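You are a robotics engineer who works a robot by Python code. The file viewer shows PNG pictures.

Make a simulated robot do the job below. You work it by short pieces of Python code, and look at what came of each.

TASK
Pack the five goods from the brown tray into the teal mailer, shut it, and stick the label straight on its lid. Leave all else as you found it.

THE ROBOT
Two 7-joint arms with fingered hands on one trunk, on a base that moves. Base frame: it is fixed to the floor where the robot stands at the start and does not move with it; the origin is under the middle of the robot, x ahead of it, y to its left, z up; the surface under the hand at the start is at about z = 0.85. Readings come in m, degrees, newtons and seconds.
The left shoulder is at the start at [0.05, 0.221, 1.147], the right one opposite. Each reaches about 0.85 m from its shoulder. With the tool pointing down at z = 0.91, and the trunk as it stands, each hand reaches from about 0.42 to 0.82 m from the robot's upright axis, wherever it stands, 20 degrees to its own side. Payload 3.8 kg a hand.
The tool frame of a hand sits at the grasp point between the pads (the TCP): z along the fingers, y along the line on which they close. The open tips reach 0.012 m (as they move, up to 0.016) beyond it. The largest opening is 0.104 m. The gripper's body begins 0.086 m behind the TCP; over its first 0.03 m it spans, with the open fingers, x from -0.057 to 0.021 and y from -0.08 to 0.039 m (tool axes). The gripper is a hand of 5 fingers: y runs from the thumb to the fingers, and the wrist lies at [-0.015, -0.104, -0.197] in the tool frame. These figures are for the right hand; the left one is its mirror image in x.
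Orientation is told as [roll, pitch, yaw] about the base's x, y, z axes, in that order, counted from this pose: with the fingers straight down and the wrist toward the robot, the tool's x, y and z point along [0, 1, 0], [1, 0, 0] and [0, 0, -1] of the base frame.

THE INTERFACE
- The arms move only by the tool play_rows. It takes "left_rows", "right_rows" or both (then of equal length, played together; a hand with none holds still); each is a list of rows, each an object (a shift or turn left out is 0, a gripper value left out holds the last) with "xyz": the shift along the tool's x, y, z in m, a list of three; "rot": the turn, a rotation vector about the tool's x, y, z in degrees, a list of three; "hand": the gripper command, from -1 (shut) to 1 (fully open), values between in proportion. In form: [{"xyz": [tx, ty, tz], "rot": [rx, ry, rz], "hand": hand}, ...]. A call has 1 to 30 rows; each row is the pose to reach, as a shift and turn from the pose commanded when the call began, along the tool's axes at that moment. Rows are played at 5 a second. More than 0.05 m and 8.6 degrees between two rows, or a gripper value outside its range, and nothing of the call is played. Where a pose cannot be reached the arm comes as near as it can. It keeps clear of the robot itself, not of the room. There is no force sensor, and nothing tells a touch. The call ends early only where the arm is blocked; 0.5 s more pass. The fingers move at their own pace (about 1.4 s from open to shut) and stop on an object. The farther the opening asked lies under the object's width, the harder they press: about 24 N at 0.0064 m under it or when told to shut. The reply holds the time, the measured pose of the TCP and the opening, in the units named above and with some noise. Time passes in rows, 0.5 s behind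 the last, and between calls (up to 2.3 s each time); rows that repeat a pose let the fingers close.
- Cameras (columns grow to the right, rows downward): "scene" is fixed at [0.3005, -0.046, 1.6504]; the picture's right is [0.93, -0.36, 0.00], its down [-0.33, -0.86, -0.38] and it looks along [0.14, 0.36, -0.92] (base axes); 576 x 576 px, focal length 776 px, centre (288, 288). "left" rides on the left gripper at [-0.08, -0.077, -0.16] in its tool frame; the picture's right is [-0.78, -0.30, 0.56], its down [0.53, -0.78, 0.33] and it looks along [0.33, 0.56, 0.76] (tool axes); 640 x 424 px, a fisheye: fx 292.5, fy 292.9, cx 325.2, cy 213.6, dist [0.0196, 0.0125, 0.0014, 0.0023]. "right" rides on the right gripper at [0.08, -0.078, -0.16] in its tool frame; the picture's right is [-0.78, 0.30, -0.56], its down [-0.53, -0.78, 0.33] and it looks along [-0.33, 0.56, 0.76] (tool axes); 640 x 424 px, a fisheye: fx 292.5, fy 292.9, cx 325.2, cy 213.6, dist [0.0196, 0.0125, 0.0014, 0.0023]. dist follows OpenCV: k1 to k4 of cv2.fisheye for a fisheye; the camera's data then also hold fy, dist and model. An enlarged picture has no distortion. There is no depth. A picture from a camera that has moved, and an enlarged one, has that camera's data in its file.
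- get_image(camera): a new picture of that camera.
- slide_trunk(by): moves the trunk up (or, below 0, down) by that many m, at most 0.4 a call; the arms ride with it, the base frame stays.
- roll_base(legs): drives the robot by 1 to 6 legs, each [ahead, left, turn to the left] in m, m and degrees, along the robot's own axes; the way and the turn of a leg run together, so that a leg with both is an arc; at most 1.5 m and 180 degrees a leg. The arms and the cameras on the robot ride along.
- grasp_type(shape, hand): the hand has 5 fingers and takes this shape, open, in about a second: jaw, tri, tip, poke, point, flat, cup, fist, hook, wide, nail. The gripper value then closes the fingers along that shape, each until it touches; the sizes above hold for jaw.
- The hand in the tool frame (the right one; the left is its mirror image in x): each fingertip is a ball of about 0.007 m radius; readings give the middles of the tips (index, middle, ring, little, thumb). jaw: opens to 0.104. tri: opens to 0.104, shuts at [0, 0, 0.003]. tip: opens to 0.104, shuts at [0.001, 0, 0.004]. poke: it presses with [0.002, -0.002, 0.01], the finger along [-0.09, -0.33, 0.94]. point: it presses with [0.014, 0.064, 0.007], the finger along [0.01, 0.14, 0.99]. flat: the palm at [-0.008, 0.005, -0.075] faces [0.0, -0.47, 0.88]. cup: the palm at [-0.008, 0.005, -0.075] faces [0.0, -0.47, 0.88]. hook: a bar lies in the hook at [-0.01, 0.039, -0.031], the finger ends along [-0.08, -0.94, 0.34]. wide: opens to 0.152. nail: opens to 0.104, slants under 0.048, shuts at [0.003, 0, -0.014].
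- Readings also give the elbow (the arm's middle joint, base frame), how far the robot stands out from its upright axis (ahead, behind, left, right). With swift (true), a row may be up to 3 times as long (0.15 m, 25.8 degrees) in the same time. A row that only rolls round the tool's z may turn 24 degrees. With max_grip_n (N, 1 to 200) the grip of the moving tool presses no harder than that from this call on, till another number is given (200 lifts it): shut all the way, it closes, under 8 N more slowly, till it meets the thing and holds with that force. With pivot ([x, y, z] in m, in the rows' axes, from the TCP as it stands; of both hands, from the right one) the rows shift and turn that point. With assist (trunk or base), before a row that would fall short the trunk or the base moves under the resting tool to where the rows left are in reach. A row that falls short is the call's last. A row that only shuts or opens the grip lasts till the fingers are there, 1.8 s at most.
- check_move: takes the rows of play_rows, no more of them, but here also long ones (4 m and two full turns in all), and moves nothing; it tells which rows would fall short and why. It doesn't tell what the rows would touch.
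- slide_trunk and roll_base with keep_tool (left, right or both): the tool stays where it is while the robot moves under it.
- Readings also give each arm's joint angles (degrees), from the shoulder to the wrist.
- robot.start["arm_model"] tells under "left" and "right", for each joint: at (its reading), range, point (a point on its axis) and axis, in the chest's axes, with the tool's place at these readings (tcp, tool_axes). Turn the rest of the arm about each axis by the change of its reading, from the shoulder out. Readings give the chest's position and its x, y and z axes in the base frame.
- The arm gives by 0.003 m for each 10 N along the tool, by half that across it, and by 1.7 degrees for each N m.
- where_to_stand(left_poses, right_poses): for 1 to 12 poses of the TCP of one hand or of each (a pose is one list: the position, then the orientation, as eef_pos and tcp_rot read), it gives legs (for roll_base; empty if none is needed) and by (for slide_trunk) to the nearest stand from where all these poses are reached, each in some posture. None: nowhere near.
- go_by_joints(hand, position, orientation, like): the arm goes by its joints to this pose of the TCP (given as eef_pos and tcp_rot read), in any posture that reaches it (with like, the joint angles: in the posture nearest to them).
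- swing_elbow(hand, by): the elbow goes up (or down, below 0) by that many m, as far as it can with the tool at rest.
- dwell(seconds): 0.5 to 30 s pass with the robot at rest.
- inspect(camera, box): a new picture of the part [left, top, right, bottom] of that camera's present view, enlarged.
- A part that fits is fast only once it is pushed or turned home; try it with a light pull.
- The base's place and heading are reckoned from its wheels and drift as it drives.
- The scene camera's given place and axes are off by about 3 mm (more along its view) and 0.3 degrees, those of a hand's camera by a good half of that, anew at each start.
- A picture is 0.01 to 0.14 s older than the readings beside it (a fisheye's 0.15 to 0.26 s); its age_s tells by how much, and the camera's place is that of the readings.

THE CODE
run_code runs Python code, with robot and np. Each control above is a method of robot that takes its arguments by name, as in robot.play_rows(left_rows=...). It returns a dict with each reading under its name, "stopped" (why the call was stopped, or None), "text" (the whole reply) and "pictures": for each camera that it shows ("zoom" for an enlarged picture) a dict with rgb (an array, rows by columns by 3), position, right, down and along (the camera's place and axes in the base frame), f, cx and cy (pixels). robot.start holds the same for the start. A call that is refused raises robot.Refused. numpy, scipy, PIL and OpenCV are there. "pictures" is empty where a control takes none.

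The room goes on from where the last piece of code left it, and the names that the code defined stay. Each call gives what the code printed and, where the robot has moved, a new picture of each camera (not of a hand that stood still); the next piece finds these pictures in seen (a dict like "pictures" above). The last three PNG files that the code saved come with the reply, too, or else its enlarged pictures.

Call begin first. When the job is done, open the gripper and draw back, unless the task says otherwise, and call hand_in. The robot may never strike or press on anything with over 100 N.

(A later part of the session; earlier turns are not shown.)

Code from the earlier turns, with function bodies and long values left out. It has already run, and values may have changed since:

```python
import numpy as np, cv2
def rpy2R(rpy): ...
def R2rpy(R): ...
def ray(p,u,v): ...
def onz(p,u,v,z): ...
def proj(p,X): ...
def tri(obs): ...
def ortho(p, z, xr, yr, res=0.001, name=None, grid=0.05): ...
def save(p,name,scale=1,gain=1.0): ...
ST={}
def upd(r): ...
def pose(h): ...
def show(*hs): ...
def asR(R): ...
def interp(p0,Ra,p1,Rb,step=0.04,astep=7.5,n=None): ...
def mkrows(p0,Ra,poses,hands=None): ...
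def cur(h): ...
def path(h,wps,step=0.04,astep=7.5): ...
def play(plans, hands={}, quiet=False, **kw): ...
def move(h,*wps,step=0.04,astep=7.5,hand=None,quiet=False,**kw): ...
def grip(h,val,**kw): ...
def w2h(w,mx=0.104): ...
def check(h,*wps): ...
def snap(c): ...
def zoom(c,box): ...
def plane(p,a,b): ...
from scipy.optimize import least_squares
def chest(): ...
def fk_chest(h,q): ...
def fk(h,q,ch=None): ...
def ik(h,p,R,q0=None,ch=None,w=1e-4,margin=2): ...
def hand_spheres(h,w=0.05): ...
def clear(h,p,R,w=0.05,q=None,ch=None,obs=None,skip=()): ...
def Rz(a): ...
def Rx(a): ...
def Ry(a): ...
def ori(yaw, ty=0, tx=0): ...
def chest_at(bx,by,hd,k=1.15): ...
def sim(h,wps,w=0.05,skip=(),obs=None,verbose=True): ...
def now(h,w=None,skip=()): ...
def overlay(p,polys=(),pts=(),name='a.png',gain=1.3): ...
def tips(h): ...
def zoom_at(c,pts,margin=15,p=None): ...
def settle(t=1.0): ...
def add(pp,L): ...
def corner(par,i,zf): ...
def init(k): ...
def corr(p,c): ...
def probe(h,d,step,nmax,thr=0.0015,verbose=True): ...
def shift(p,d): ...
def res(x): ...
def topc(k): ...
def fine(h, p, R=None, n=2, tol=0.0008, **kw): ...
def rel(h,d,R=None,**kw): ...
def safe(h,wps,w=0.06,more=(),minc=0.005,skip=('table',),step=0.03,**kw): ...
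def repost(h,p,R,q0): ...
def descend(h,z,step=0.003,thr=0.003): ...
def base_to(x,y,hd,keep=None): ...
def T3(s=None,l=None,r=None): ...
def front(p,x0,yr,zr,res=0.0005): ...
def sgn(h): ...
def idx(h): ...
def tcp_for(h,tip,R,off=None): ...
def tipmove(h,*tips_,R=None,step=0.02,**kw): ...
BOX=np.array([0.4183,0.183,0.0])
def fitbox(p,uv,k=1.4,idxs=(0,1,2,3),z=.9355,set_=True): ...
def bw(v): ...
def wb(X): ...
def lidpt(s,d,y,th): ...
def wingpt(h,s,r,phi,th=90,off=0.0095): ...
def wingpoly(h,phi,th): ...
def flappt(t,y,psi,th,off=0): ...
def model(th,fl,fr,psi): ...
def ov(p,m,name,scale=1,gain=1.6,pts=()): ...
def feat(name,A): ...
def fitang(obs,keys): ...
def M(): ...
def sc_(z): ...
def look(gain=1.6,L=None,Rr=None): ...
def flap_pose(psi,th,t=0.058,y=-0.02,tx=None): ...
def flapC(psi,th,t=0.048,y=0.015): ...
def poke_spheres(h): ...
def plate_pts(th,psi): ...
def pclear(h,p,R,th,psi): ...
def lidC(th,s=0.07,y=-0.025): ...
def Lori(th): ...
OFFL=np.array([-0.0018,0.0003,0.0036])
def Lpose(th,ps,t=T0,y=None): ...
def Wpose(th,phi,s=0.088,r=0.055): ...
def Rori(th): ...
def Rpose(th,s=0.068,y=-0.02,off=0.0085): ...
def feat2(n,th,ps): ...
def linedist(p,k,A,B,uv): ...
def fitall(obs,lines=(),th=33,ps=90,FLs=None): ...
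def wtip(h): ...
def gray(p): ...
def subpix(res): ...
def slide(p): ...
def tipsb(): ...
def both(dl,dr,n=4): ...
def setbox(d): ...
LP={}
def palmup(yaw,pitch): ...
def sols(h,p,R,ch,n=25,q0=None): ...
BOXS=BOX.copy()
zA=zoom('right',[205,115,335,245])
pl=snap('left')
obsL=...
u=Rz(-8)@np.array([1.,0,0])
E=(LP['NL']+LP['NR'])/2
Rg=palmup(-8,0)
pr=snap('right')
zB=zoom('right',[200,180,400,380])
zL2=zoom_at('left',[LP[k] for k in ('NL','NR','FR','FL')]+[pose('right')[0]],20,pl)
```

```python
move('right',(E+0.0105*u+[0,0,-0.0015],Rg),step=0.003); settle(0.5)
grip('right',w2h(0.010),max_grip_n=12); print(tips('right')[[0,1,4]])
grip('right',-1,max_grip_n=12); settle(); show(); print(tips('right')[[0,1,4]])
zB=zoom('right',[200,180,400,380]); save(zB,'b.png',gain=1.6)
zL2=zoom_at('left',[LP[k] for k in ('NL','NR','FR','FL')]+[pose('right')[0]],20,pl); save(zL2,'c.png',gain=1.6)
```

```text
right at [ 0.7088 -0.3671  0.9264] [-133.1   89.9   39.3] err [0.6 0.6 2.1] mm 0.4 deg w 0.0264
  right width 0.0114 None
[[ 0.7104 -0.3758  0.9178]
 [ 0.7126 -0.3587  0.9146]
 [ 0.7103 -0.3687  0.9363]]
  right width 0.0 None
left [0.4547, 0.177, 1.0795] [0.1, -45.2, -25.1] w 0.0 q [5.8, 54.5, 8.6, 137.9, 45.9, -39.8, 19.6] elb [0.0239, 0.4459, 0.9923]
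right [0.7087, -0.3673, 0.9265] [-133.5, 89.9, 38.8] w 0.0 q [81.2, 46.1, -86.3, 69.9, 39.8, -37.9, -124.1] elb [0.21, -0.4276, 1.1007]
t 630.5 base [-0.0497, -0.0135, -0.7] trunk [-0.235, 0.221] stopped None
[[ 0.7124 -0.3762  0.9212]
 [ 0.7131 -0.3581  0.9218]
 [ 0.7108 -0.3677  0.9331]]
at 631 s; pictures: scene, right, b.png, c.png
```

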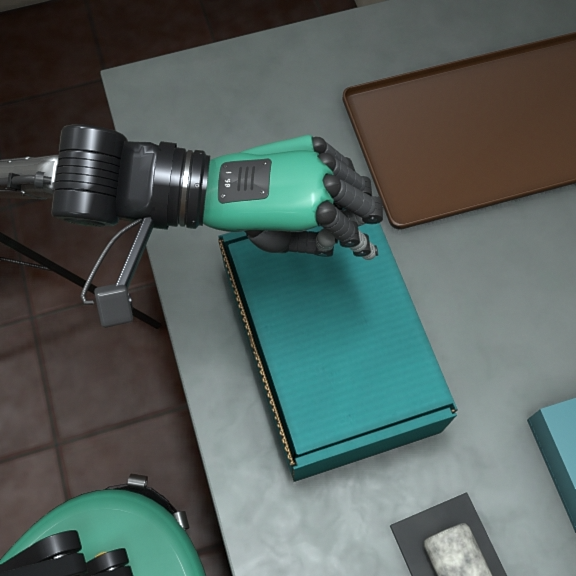

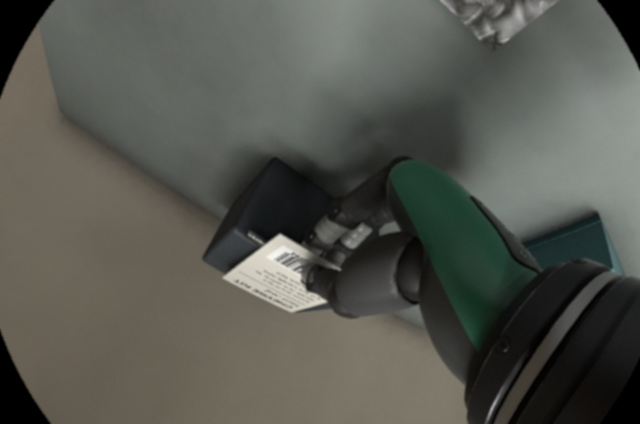

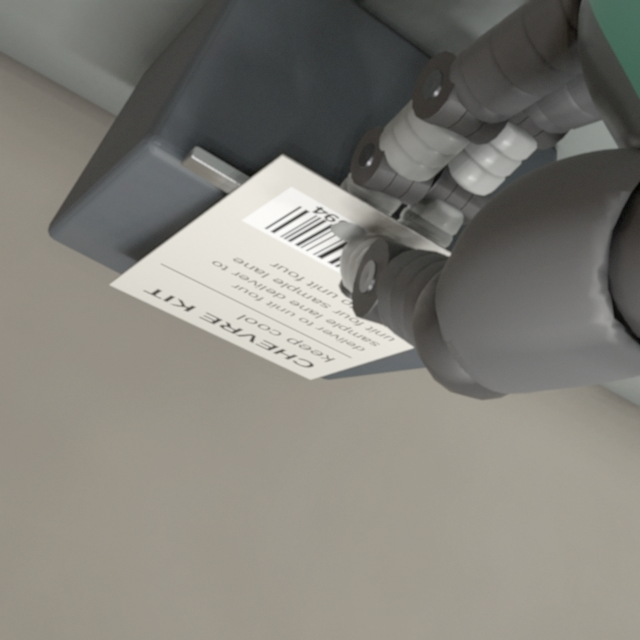

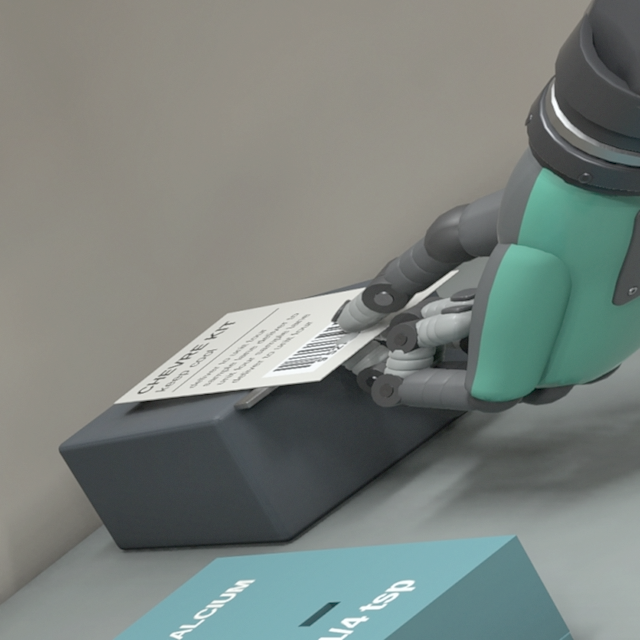

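```python
p,R=cur('right')
move('right',(p+[0,0,0.012]-0.004*u,R),step=0.004)
move('right',(p+[0,0,0.06]-0.04*u,R),step=0.01); settle(); show(); print(tips('right')[[0,1,4]])
zB=zoom('right',[200,180,400,380]); save(zB,'b.png',gain=1.6)
pt=pose('right')[0]
zL2=zoom_at('left',[LP[k] for k in ('NL','NR','FR','FL')]+[pt,pt+0.11*u+[0,0,.02]],15,pl); save(zL2,'c.png',gain=1.6)
```

```text
right at [ 0.706  -0.3668  0.9383] [-118.    89.9   54.5] err [1.7 0.3 2. ] mm 0.5 deg w 0.0
  right at [ 0.668  -0.3627  0.9871] [-138.8   89.8   33.5] err [-0.6 -0.6  2.8] mm 0.4 deg w 0.0
left [0.4547, 0.177, 1.0795] [0.1, -45.2, -25.1] w 0.0 q [5.8, 54.5, 8.6, 137.9, 45.9, -39.9, 19.6] elb [0.0239, 0.4459, 0.9923]
right [0.6684, -0.3625, 0.9868] [-133.6, 89.9, 38.8] w 0.0 q [85.0, 55.5, -84.2, 86.9, 41.0, -47.6, -123.0] elb [0.1802, -0.4634, 1.1213]
t 634.3 base [-0.0497, -0.0135, -0.7] trunk [-0.235, 0.221] stopped None
[[ 0.6721 -0.3714  0.9815]
 [ 0.6725 -0.3525  0.9801]
 [ 0.6705 -0.3629  0.9934]]
at 634 s; pictures: scene, right, b.png, c.png
```

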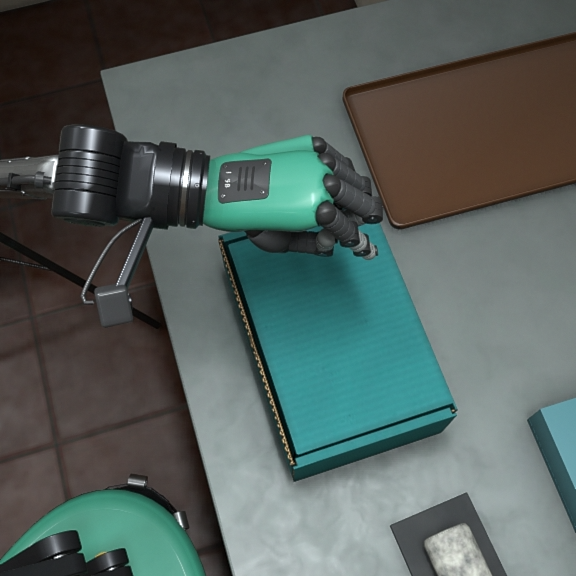

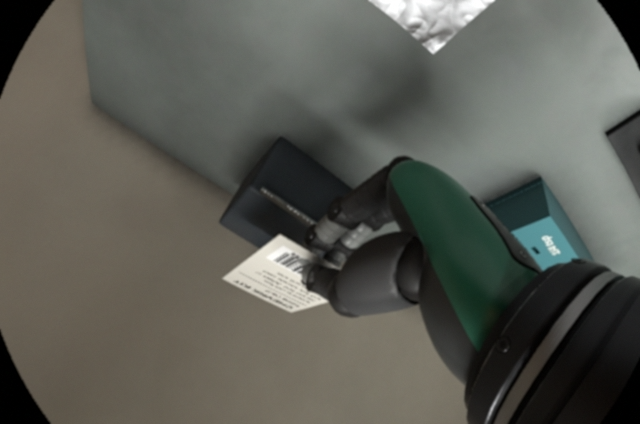

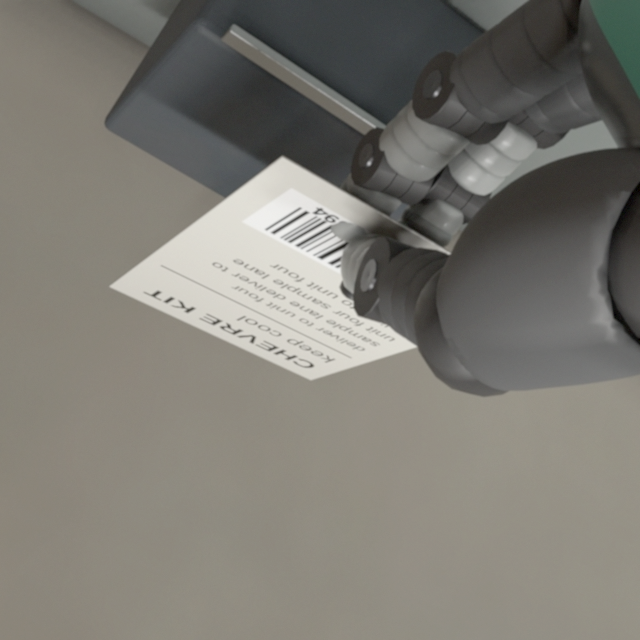

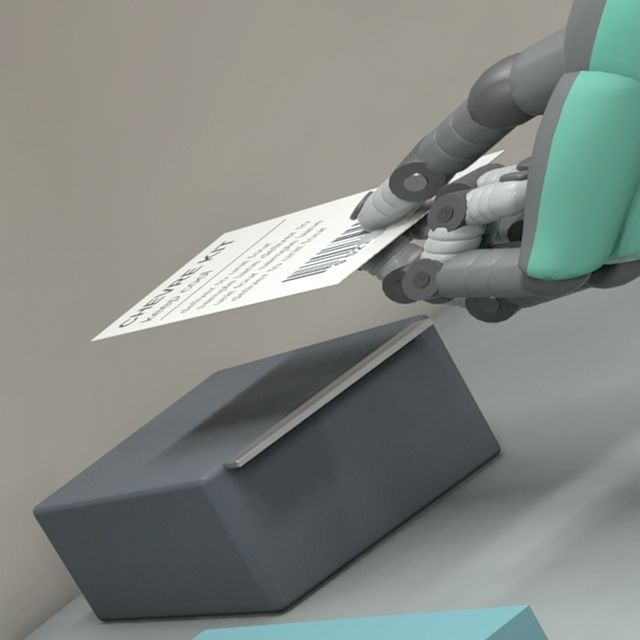

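```python
from scipy.spatial.transform import Rotation as Rot
LW,LL=0.0762,0.1135
LC={'NR':np.array([0,-LW/2,0]),'NL':np.array([0,LW/2,0]),'FL':np.array([LL,LW/2,0]),'FR':np.array([LL,-LW/2,0])}
def fitlabel(obs,p0,R0):
    def f(x):
        R=Rot.from_rotvec(x[3:]).as_matrix()@R0
        return np.concatenate([proj(p,x[:3]+R@LC[n])*k-[a,b] for p,k,n,a,b in obs])
    s=least_squares(f,[*p0,0,0,0]); print('res',np.round(s.fun,1)); return s.x[:3],Rot.from_rotvec(s.x[3:]).as_matrix()@R0
pt,Rt=pose('right')
pL,RL=fitlabel([(zB,1,'NR',282,155),(zB,1,'FR',110,287),(zB,1,'FL',311,380),(zL2,1,'FL',91,341),(zL2,1,'NL',335,285),(zL2,1,'FR',228,231),(zL2,1,'NR',503,151)],pt-0.01*u,Rz(-8))
print(pL,Rot.from_matrix(RL).as_euler('xyz',degrees=True))
LT_p=Rt.T@(pL-pt); LT_R=Rt.T@RL; print(LT_p,LT_R.round(3))
print(Rt.round(3)); print(ST['right_fingertips'])
```

```text
res [ 0.9  1.5 -1.5 -0.9 -0.7 -0.2  0.3 -0.9  1.1  0.2 -2.7  1.8  1.7  0.4]
[ 0.6579 -0.3589  0.9856] [-1.871  -5.8493 -7.8039]
[-0.0022  0.0012 -0.0109] [[ 0.003 -0.999 -0.034]
 [-0.101  0.034 -0.994]
 [ 0.995  0.007 -0.101]]
[[-0.132  0.001  0.991]
 [-0.991  0.001 -0.132]
 [-0.001 -1.     0.001]]
[[0.0083, 0.0053, 0.0048], [-0.0104, 0.0067, 0.0027], [-0.0251, -0.0044, -0.0662], [-0.0368, -0.0058, -0.0703], [0.0001, -0.0066, 0.0021]]
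at 634 s; pictures: none, as the robot has not moved
```

```python
LIDZ=0.936
def labpose(tau,dz=0.0,xf=0.059,y=0.0,dyaw=0.0):
    # label frame: origin near-edge middle; far edge at box x=xf
    RLw=Rz(BOX[2]+dyaw)@Rot.from_euler('y',tau,degrees=True).as_matrix()
    far=bw([xf,y,LIDZ+dz]); pLw=far-RLw@np.array([LL,0,0])
    Rt=RLw@LT_R.T; return pLw-Rt@LT_p,Rt
BOX[:]=BOXS
qR=np.array(ST['right_joint angles'])
for b in ((-0.107,0.13),(-0.107,0.2),(-0.16,0.18),(-0.2,0.15)):
    ch=chest_at(*b,0)
    for dz in (0.0,0.05):
        p,R=labpose(19,dz); q,e=ik('right',p,R,q0=np.array([100,26,-90,107,62,-88,-96.]),ch=ch); print(b,dz,'R',np.round(q),round(e,4),fk('right',q,ch)[2][3].round(3),p.round(3))
    for yaw,tx in ((-88,-15),(-70,-20)):
        Rl=ori(yaw,-5,tx); q,e=ik('left',bw([0.05,0,0.95]),Rl,q0=np.array([-80,20,60,65,110,-73,50.]) if False else np.array(ST['left_joint angles']),ch=ch); print('    L',yaw,np.round(q),round(e,4),fk('left',q,ch)[2][3].round(3))
```

```text
(-0.107, 0.13) 0.0 R [ 98.  15. -90. 106.  62. -91. -85.] 0.0 [ 0.235 -0.138  1.146] [0.392 0.174 0.969]
(-0.107, 0.13) 0.05 R [103.  15. -86. 105.  67. -94. -87.] 0.0 [ 0.234 -0.137  1.17 ] [0.392 0.174 1.019]
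    L -88 [ 76.  26. -55.  63. 107. -77. -58.] 0.0 [0.206 0.455 1.06 ]
    L -70 [ 64.  33. -46.  82.  95. -62. -38.] 0.0 [0.17  0.492 1.019]
(-0.107, 0.2) 0.0 R [ 99.  29. -90. 117.  62. -89. -88.] 0.0 [ 0.215 -0.136  1.148] [0.392 0.174 0.969]
(-0.107, 0.2) 0.05 R [102.  29. -85. 116.  68. -93. -91.] 0.0 [ 0.215 -0.134  1.168] [0.392 0.174 1.019]
    L -88 [ 79.  18. -59.  59. 105. -73. -54.] 0.0 [0.22  0.485 1.065]
    L -70 [ 63.  21. -43.  80.  83. -63. -32.] 0.0 [0.186 0.509 1.002]
(-0.16, 0.18) 0.0 R [ 98.  23. -90. 103.  62. -85. -95.] 0.0 [ 0.173 -0.127  1.145] [0.392 0.174 0.969]
(-0.16, 0.18) 0.05 R [102.  23. -86. 102.  67. -89. -97.] 0.0 [ 0.172 -0.126  1.167] [0.392 0.174 1.019]
    L -88 [ 83.  -0. -30.  26.  80. -86. -71.] 0.0 [0.181 0.385 1.094]
    L -70 [ 72.  18. -48.  62.  93. -63. -44.] 0.0 [0.156 0.473 1.038]
(-0.2, 0.15) 0.0 R [  98.   15.  -90.   90.   62.  -83. -100.] 0.0 [ 0.142 -0.118  1.145] [0.392 0.174 0.969]
(-0.2, 0.15) 0.05 R [ 102.   15.  -86.   89.   66.  -87. -103.] 0.0 [ 0.142 -0.116  1.167] [0.392 0.174 1.019]
    L -88 [ 94.   2. -76.  11. 128. -79. -81.] 0.021 [0.145 0.351 1.13 ]
    L -70 [ 81.  15. -53.  42. 104. -65. -57.] 0.0 [0.133 0.423 1.076]
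at 634 s; pictures: none, as the robot has not moved
```

```python
safe('right',[(np.array([0.58,-0.30,1.05]),palmup(-4,15))],w=0.0,skip=(),step=0.02)
base_to(-0.107,0.15,-0.7)
safe('left',[(np.array([0.47,0.40,1.08]),ori(-55,-5,-30))],skip=())
p,R=labpose(19,0.05)
safe('right',[(p+[0.03,-0.12,0.03],R),(p,R)],w=0.0,skip=(),step=0.02)
settle(); show(); look(Rr=[180,160,420,400]); setbox(slide(zS))
```

```text
sim right min (0.092, 'disp', 27, array([ 0.651, -0.35 ,  0.997]), np.float64(0.0)) maxerr 0.0 qend [  95.   60.  -80.  105.   62.  -72. -130.] elb [ 0.163 -0.477  1.156]
  right at [ 0.5792 -0.2998  1.0523] [ -0.2  74.9 175.8] err [-0.8  0.2  2.3] mm 0.1 deg w 0.0
clear right [('cheese', (0.133, 15)), ('teal', (0.139, 15)), ('table', (0.167, 18))] q [97.5, 60.6, -82.1, 104.9, 63.4, -72.3, -129.4] elb [0.163, -0.4774, 1.1588]
None ['chest position: [-0.0985, 0.1471, 1.1602]', 'chest axes: [[0.9914, -0.0069, -0.1307], [0.0068, 1.0, -0.0011], [0.1307, 0.0002, 0.9914]]']
left [0.3981, 0.3408, 1.0802] [0.0, -45.3, -25.1] w 0.0 q [6.2, 54.8, 8.8, 138.1, 46.2, -40.2, 19.9] elb [-0.0323, 0.6101, 0.9913]
right [0.523, -0.1368, 1.0517] [-0.1, 75.0, 176.0] w 0.0 q [97.5, 60.5, -82.0, 104.9, 63.4, -72.3, -129.3] elb [0.1093, -0.3184, 1.1623]
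t 638.4 base [-0.1062, 0.1454, -0.2] trunk [-0.234, 0.223] stopped None
sim left min (0.122, 'box', 33, array([0.416, 0.356, 1.08 ]), np.float64(0.0)) maxerr 0.0 qend [ 50.  48. -10.  89. 100. -74. -36.] elb [0.099 0.581 1.029]
  left at [0.4702 0.3975 1.0794] [ -5.8 -29.6 -52.5] err [ 0.2 -2.5 -0.6] mm 0.5 deg w 0.0
clear left [('box', (0.155, 21)), ('tray', (0.208, 33)), ('table', (0.214, 33))] q [52.8, 54.8, -18.4, 88.5, 107.3, -68.6, -37.6] elb [0.0894, 0.5967, 1.0524]
sim right min (0.051, 'box', 18, array([0.392, 0.174, 1.019]), np.float64(0.0)) maxerr 0.0 qend [100.  17. -85. 107.  65. -94. -89.] elb [ 0.228 -0.136  1.17 ]
  right at [0.3924 0.1769 1.0184] [ -4.3  65.  173.2] err [-0.   2.6 -1. ] mm 0.3 deg w 0.0
clear right [('box', (0.05, 18)), ('table', (0.14, 18)), ('cheese', (0.201, 21))] q [98.3, 16.8, -84.6, 106.6, 64.3, -94.2, -89.3] elb [0.2286, -0.136, 1.1694]
left [0.47, 0.4001, 1.0813] [-5.7, -29.6, -52.2] w 0.0 q [52.2, 54.8, -18.4, 88.5, 107.0, -68.2, -37.8] elb [0.0868, 0.5976, 1.0554]
right [0.3929, 0.1763, 1.0199] [-4.5, 65.0, 173.1] w 0.0 q [98.2, 17.0, -84.6, 106.8, 64.3, -94.1, -89.4] elb [0.2254, -0.1362, 1.1655]
t 644.8 base [-0.1061, 0.145, -0.2] trunk [-0.234, 0.223] stopped None
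FR slide mm [-4.4 -1.2] 0.98
BL slide mm [-1.6 -4. ] 0.79
BOX [ 0.4305  0.1747 -2.6075]
at 645 s; pictures: scene, right, left, a.png, c.png
```

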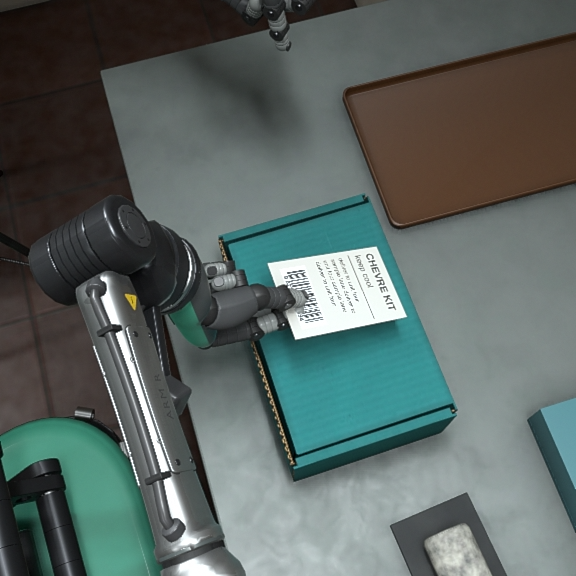

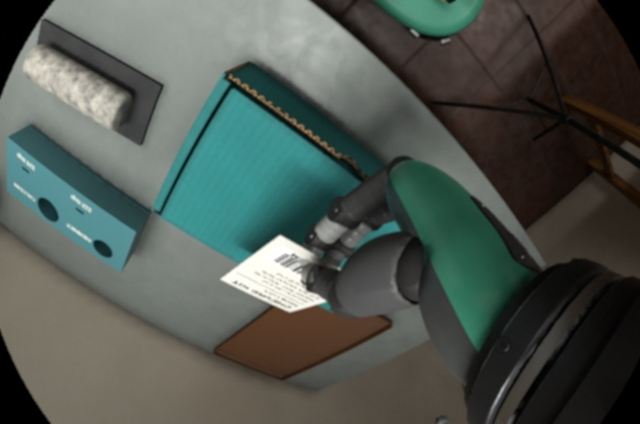

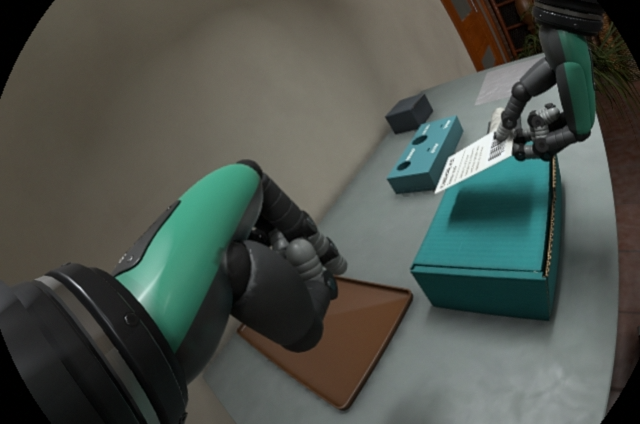

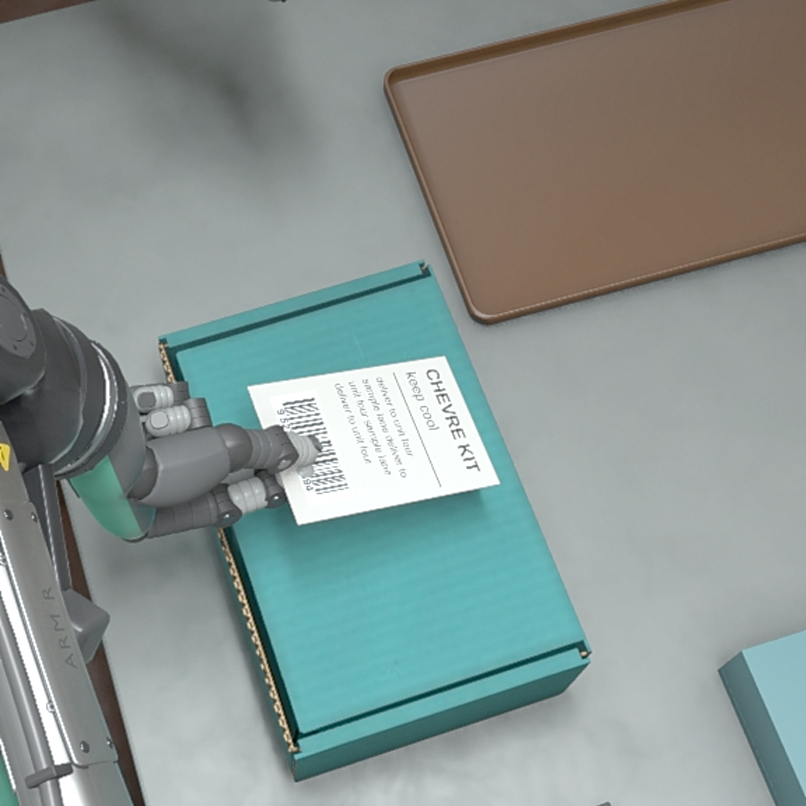

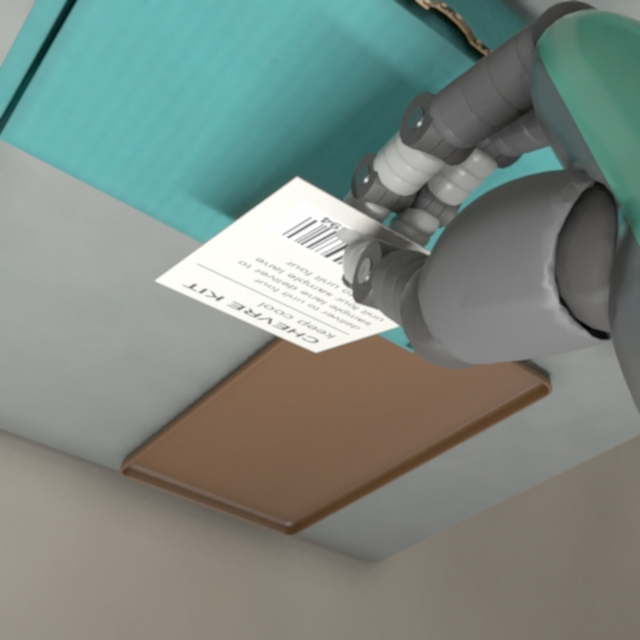

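```python
def labnow():
    pt,Rt=pose('right'); return pt+Rt@LT_p,Rt@LT_R
pk,Rk=labnow()
lid=np.array([onz(zS,a/1.4,b/1.4,LIDZ) for a,b in ((178,351),(301,734),(585,640),(428,275))]); print(lid.round(4),'centre',lid.mean(0))
for i,j in ((0,3),(1,2),(1,0),(2,3)):
    v=lid[j]-lid[i]; print(round(np.linalg.norm(v),4),round(np.degrees(np.arctan2(v[1],v[0])),2))
px={'NL':(247,386),'FL':(445,356),'FR':(500,485),'NR':(298,525)}
for n in px: X=pk+Rk@LC[n]; print(n,'kin',X.round(4),'scene',onz(zS,px[n][0]/1.4,px[n][1]/1.4,X[2]).round(4))
print(Rot.from_matrix(Rk).as_euler('xyz',degrees=True))
zL2=zoom('left',[405,90,605,290]); save(zL2,'b.png',gain=1.6)
ov(zL2,[lid,np.array([pk+Rk@LC[n] for n in ('NR','NL','FL','FR')])],'c.png')
```

```text
[[0.3653 0.2923 0.936 ]
 [0.3528 0.0677 0.936 ]
 [0.5077 0.0603 0.936 ]
 [0.5159 0.2867 0.936 ]] centre [0.4354 0.1767 0.936 ]
0.1507 -2.13
0.1551 -2.71
0.225 86.81
0.2265 87.93
NL kin [0.3842 0.2169 1.0235] scene [0.3826 0.2204 1.0235]
FL kin [0.4913 0.2125 0.9863] scene [0.4902 0.2157 0.9863]
FR kin [0.4882 0.1364 0.9863] scene [0.4875 0.1398 0.9863]
NR kin [0.3811 0.1408 1.0235] scene [0.3802 0.1447 1.0235]
[-0.0203 19.1475 -2.3672]
at 645 s; pictures: b.png, c.png
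```

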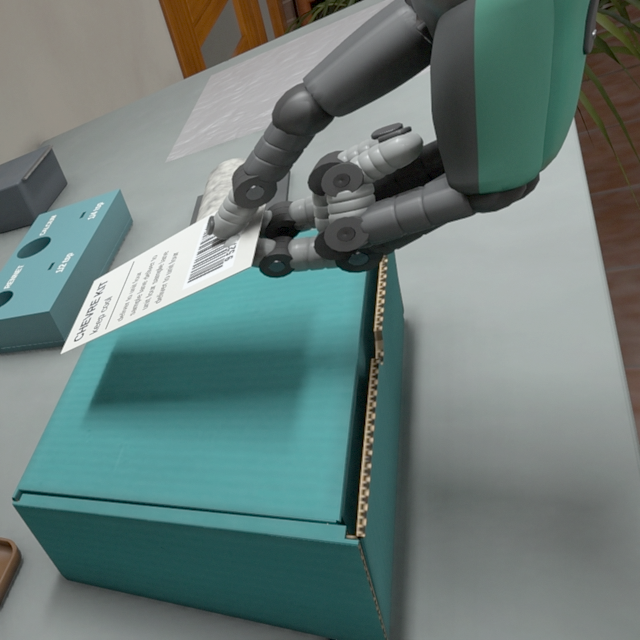

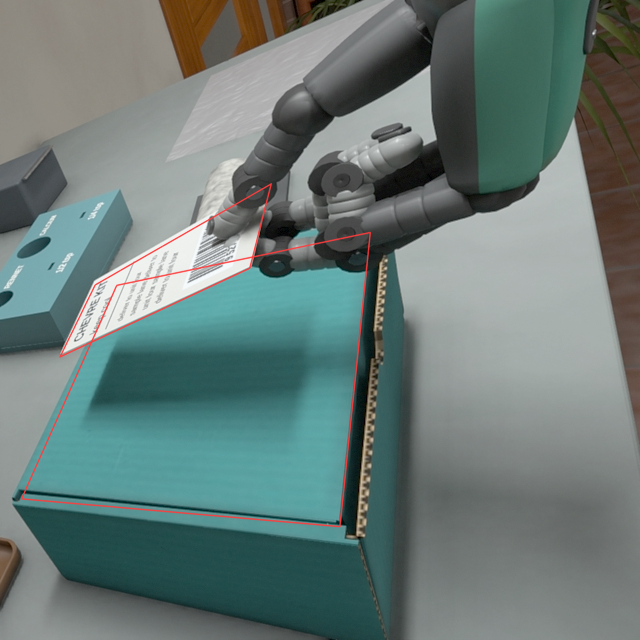

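```python
SH=np.array([0.002,-0.0036-0.0015,0])
p,R=labpose(19,0.007); move('right',(p+SH,R),step=0.008)
Rl=ori(-72,-5,-20)
tipt=bw([0.051,0.0,0.985])+[0,-0.003,0]
safe('left',[(tipt+[0.01,0.08,0.05]-Rl@OFFL,Rl),(tipt-Rl@OFFL,Rl)],skip=(),step=0.02)
settle(); show(); look(L=[200,130,500,424],Rr=[180,160,420,400]); setbox(slide(zS))
pk,Rk=labnow(); print([(pk+Rk@LC[n]).round(4) for n in LC], wtip('left'))
```

```text
right at [0.3945 0.1695 0.9762] [ -4.5  65.  173. ] err [ 0.   0.3 -0.2] mm 0.2 deg w 0.0
sim left min (0.024, 'box', 33, array([0.483, 0.172, 0.988]), np.float64(0.0)) maxerr 0.0 qend [ 65.  27. -41.  79.  91. -68. -38.] elb [0.181 0.482 1.033]
  left at [0.4842 0.172  0.9869] [ -5.3 -20.  -70.1] err [ 1.3  0.5 -1.2] mm 0.1 deg w 0.0
clear left [('box', (0.033, 33)), ('table', (0.123, 33)), ('tray', (0.145, 33))] q [65.1, 27.5, -41.4, 78.7, 91.5, -68.3, -37.4] elb [0.183, 0.4804, 1.0309]
left [0.4842, 0.1721, 0.9869] [-5.3, -20.0, -70.1] w 0.0 q [65.1, 27.5, -41.4, 78.7, 91.5, -68.3, -37.4] elb [0.183, 0.4804, 1.0309]
right [0.3949, 0.1693, 0.9761] [-4.5, 65.0, 173.1] w 0.0 q [95.9, 18.3, -88.9, 107.8, 60.6, -90.2, -87.8] elb [0.2269, -0.1434, 1.1513]
t 650.7 base [-0.1061, 0.145, -0.2] trunk [-0.234, 0.223] stopped None
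FR slide mm [-4.4 -1.2] 0.98
BL slide mm [-26.3   3.5] 0.55
BOX [0.4181 0.1785 2.2925]
[array([0.3831, 0.1338, 0.9797]), array([0.3862, 0.2099, 0.9797]), array([0.4933, 0.2055, 0.9425]), array([0.4902, 0.1294, 0.9425])] [0.4822 0.1694 0.9854]
at 651 s; pictures: scene, right, left, a.png, b.png, c.png
```

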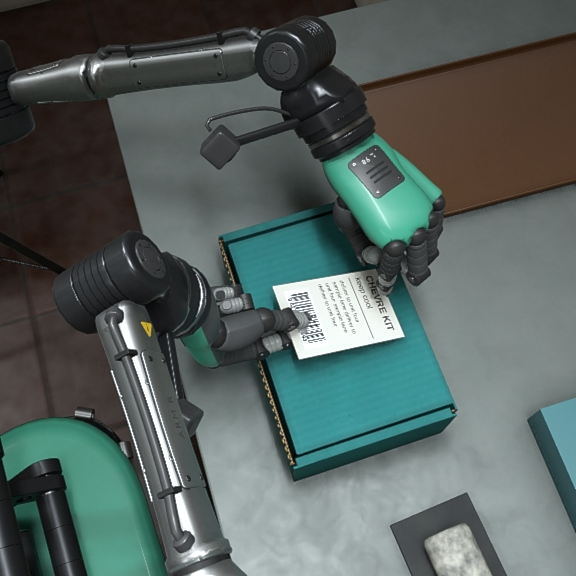

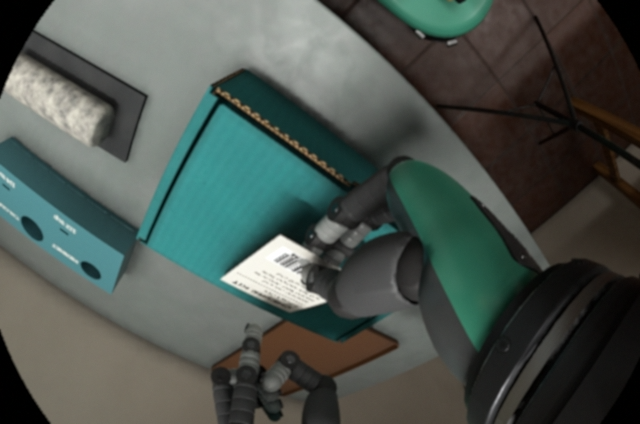

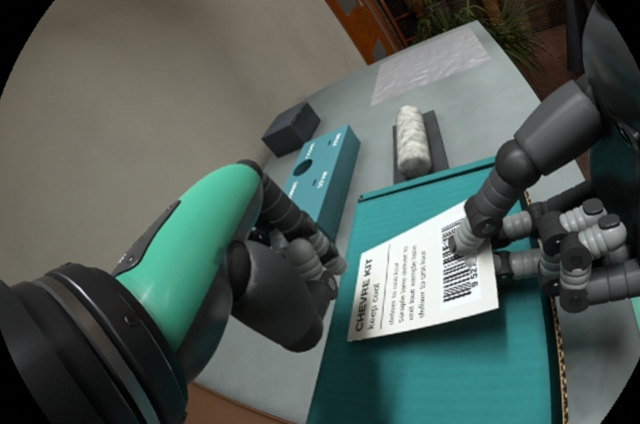

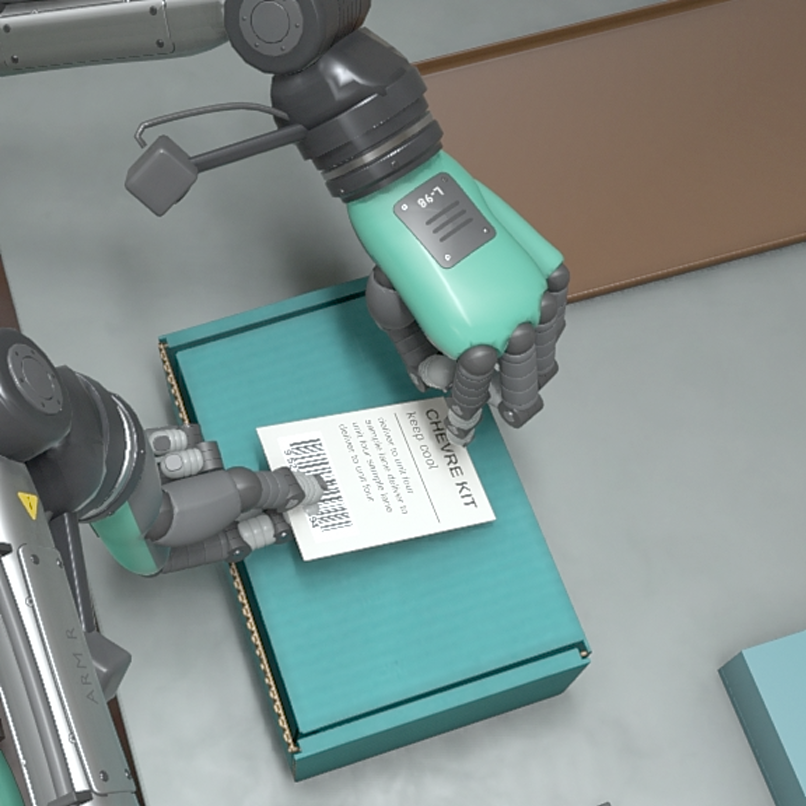

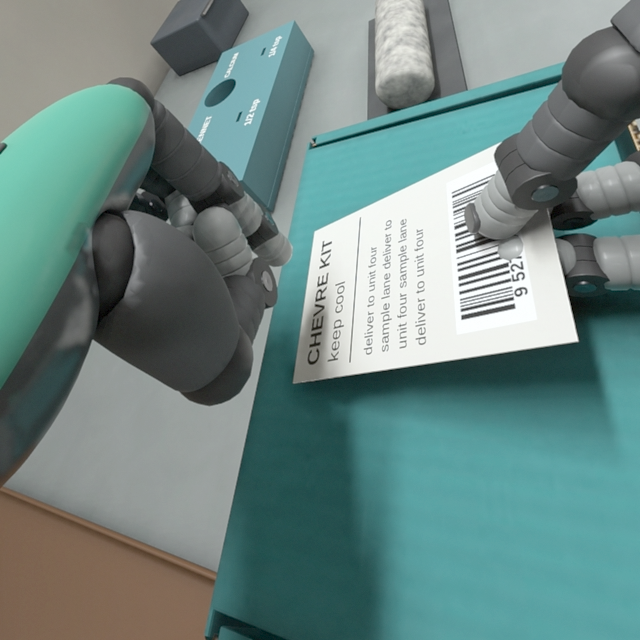

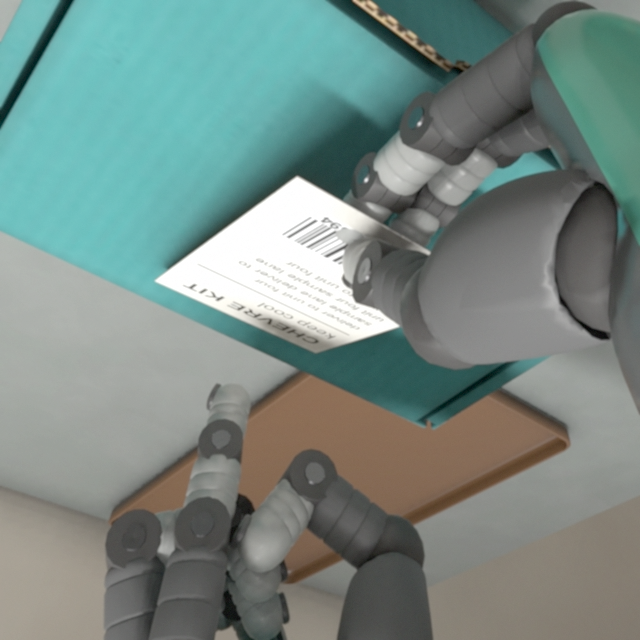

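```python
BOX[:]=BOXS
print(onz(zS,495/1.4,519/1.4,.9425),onz(zS,303/1.4,560/1.4,.9797),onz(zS,257/1.4,428/1.4,.9797))
p,R=cur('right'); move('right',(p+[0,0.001,-0.0085],R),step=0.002); settle()
look(L=[320,170,620,424],Rr=[180,160,420,400])
pk,Rk=labnow(); print([(pk+Rk@LC[n]).round(4) for n in LC])
```

```text
[0.4895 0.1357 0.9425] [0.3815 0.1404 0.9797] [0.3849 0.2151 0.9797]
  right at [0.3947 0.1705 0.9687] [ -4.5  65.  173. ] err [0.2 0.3 0.8] mm 0.2 deg w 0.0
[array([0.3826, 0.135 , 0.9722]), array([0.3859, 0.2111, 0.9722]), array([0.493 , 0.2065, 0.935 ]), array([0.4897, 0.1304, 0.935 ])]
at 653 s; pictures: scene, right, a.png, b.png, c.png
```

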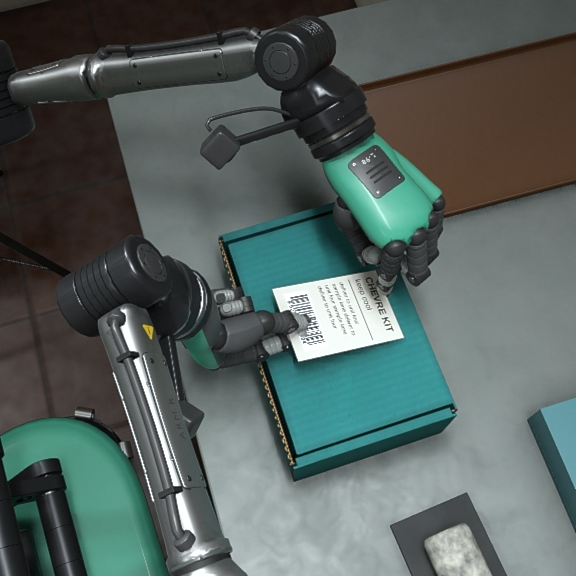

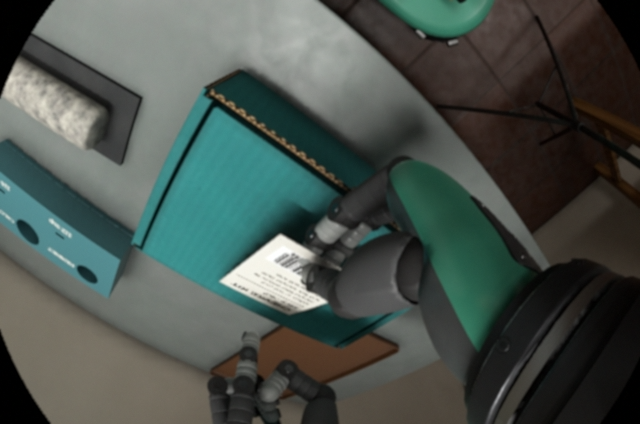

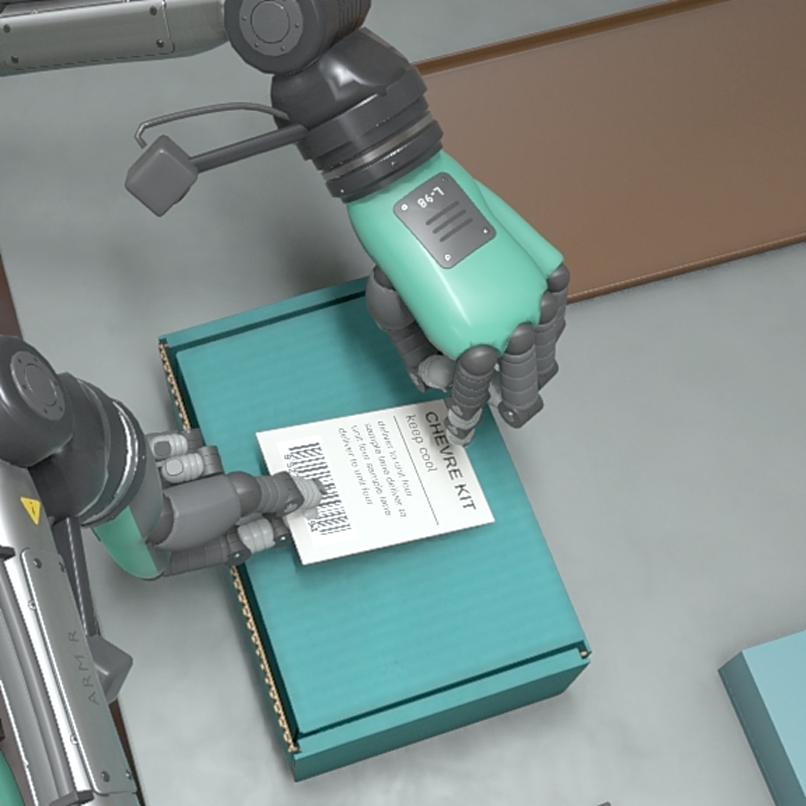

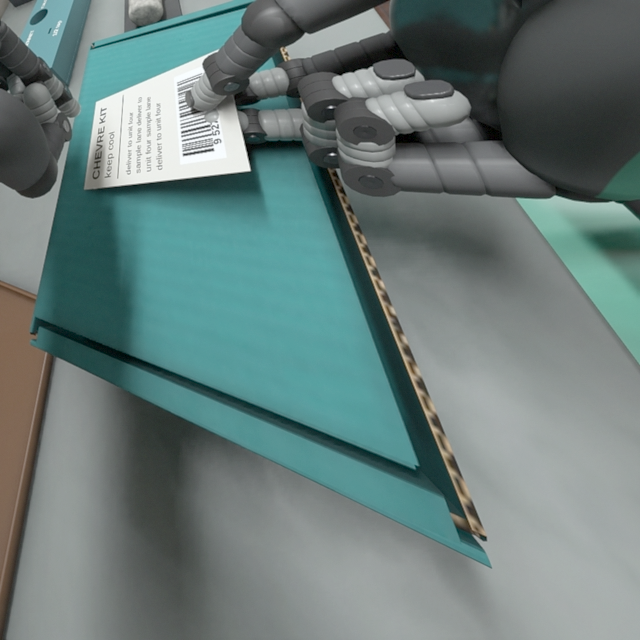

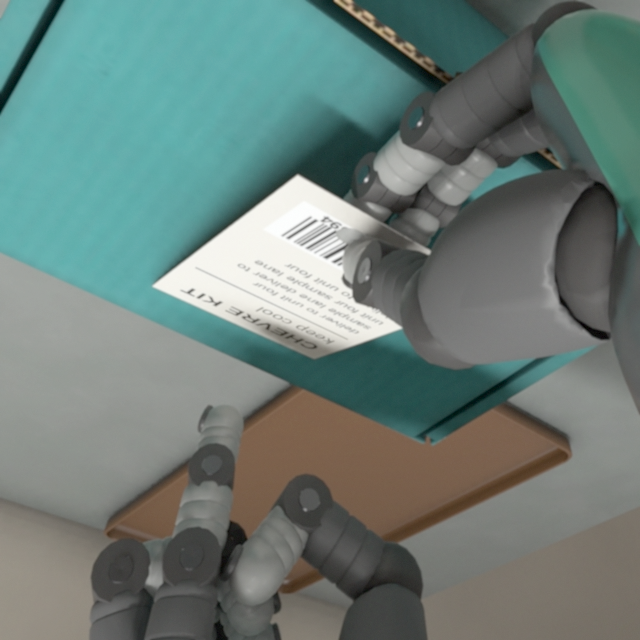

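```python
p,R=cur('left'); t=wtip('left'); tgt=np.array([0.4835,0.1695,0.9515])
move('left',(p+tgt-t,R),step=0.005); settle(); print(wtip('left'),idx('left'))
z=zoom('right',[200,230,330,360]); save(z,'b.png',gain=1.6)
p,R=cur('left'); move('left',(p+[0,0,-0.004],R),step=0.001); settle(); print(wtip('left'),idx('left'))
z=zoom('right',[200,230,330,360]); save(z,'c.png',gain=1.6); look()
```

```text
left at [0.4855 0.1702 0.9532] [ -5.5 -20.  -70.1] err [ 1.3 -1.4 -1. ] mm 0.2 deg w 0.0
[0.4834 0.1675 0.9519] [-0.0026  0.0012  0.0023]
  left at [0.4842 0.1713 0.9495] [ -5.3 -20.  -70.1] err [-0.  -0.3 -0.7] mm 0.1 deg w 0.0
[0.4822 0.1686 0.9481] [-0.0026  0.0012  0.0023]
at 658 s; pictures: scene, left, b.png, c.png, a.png
```

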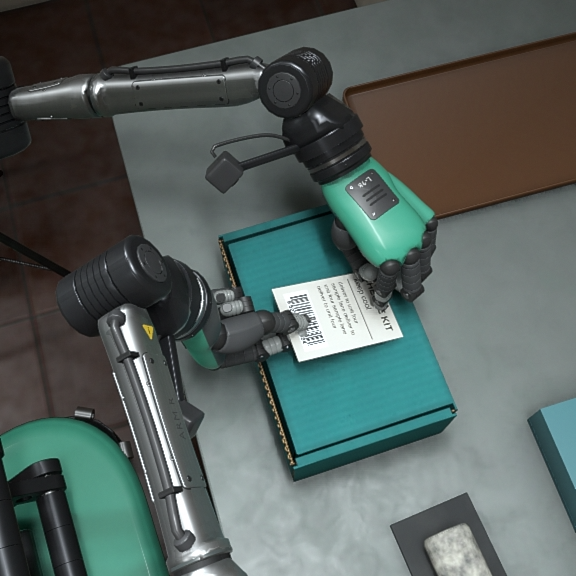

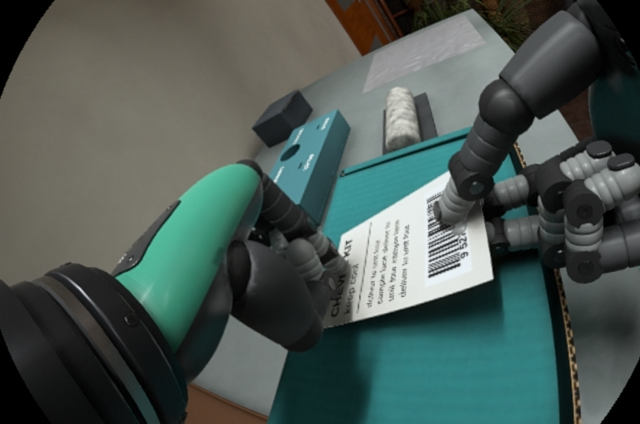

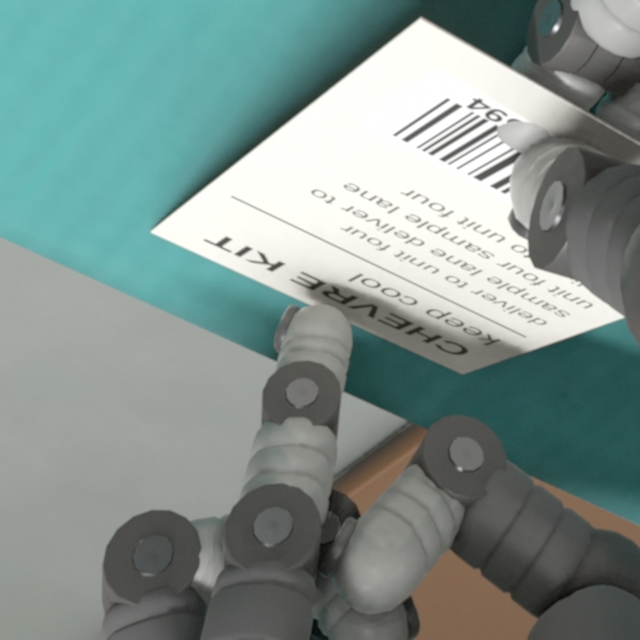

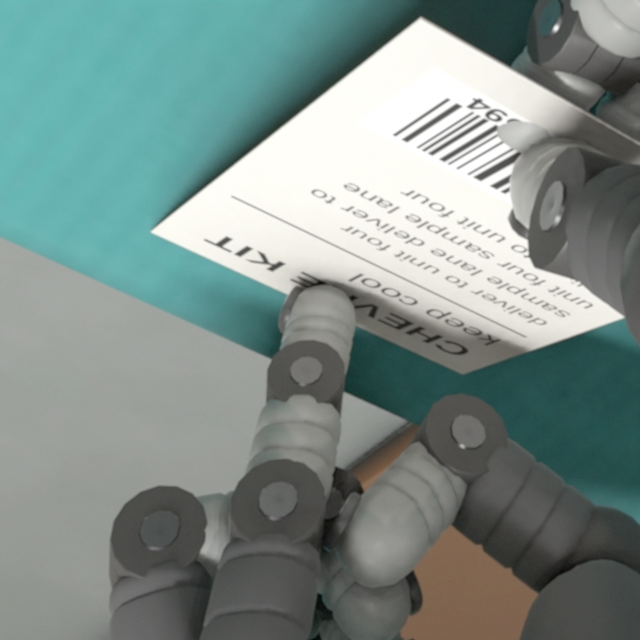

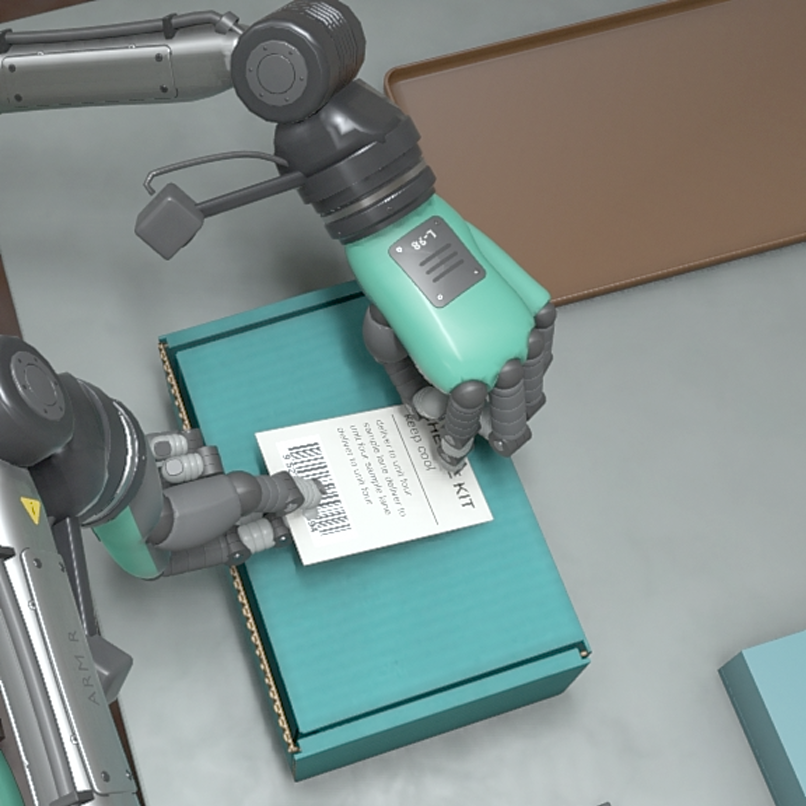

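```python
p,R=cur('left'); move('left',(p+[0,0,-0.0025],R),step=0.001); settle(0.5); print(wtip('left'),idx('left'))
z=zoom('right',[200,230,330,360]); save(z,'b.png',gain=1.6)
grip('right',w2h(0.011)); settle(0.5); print(tips('right')[[0,1,4]])
look(L=[310,150,560,380])
```

```text
left at [0.4846 0.171  0.9477] [ -5.3 -20.  -70.1] err [ 0.4 -0.6 -0. ] mm 0.1 deg w 0.0
[0.4832 0.1689 0.9447] [-0.0017  0.0003  0.0036]
  right width 0.009 None
[[0.3928 0.1616 0.9579]
 [0.393  0.1794 0.9571]
 [0.4006 0.1704 0.9766]]
at 662 s; pictures: scene, right, a.png, b.png
```

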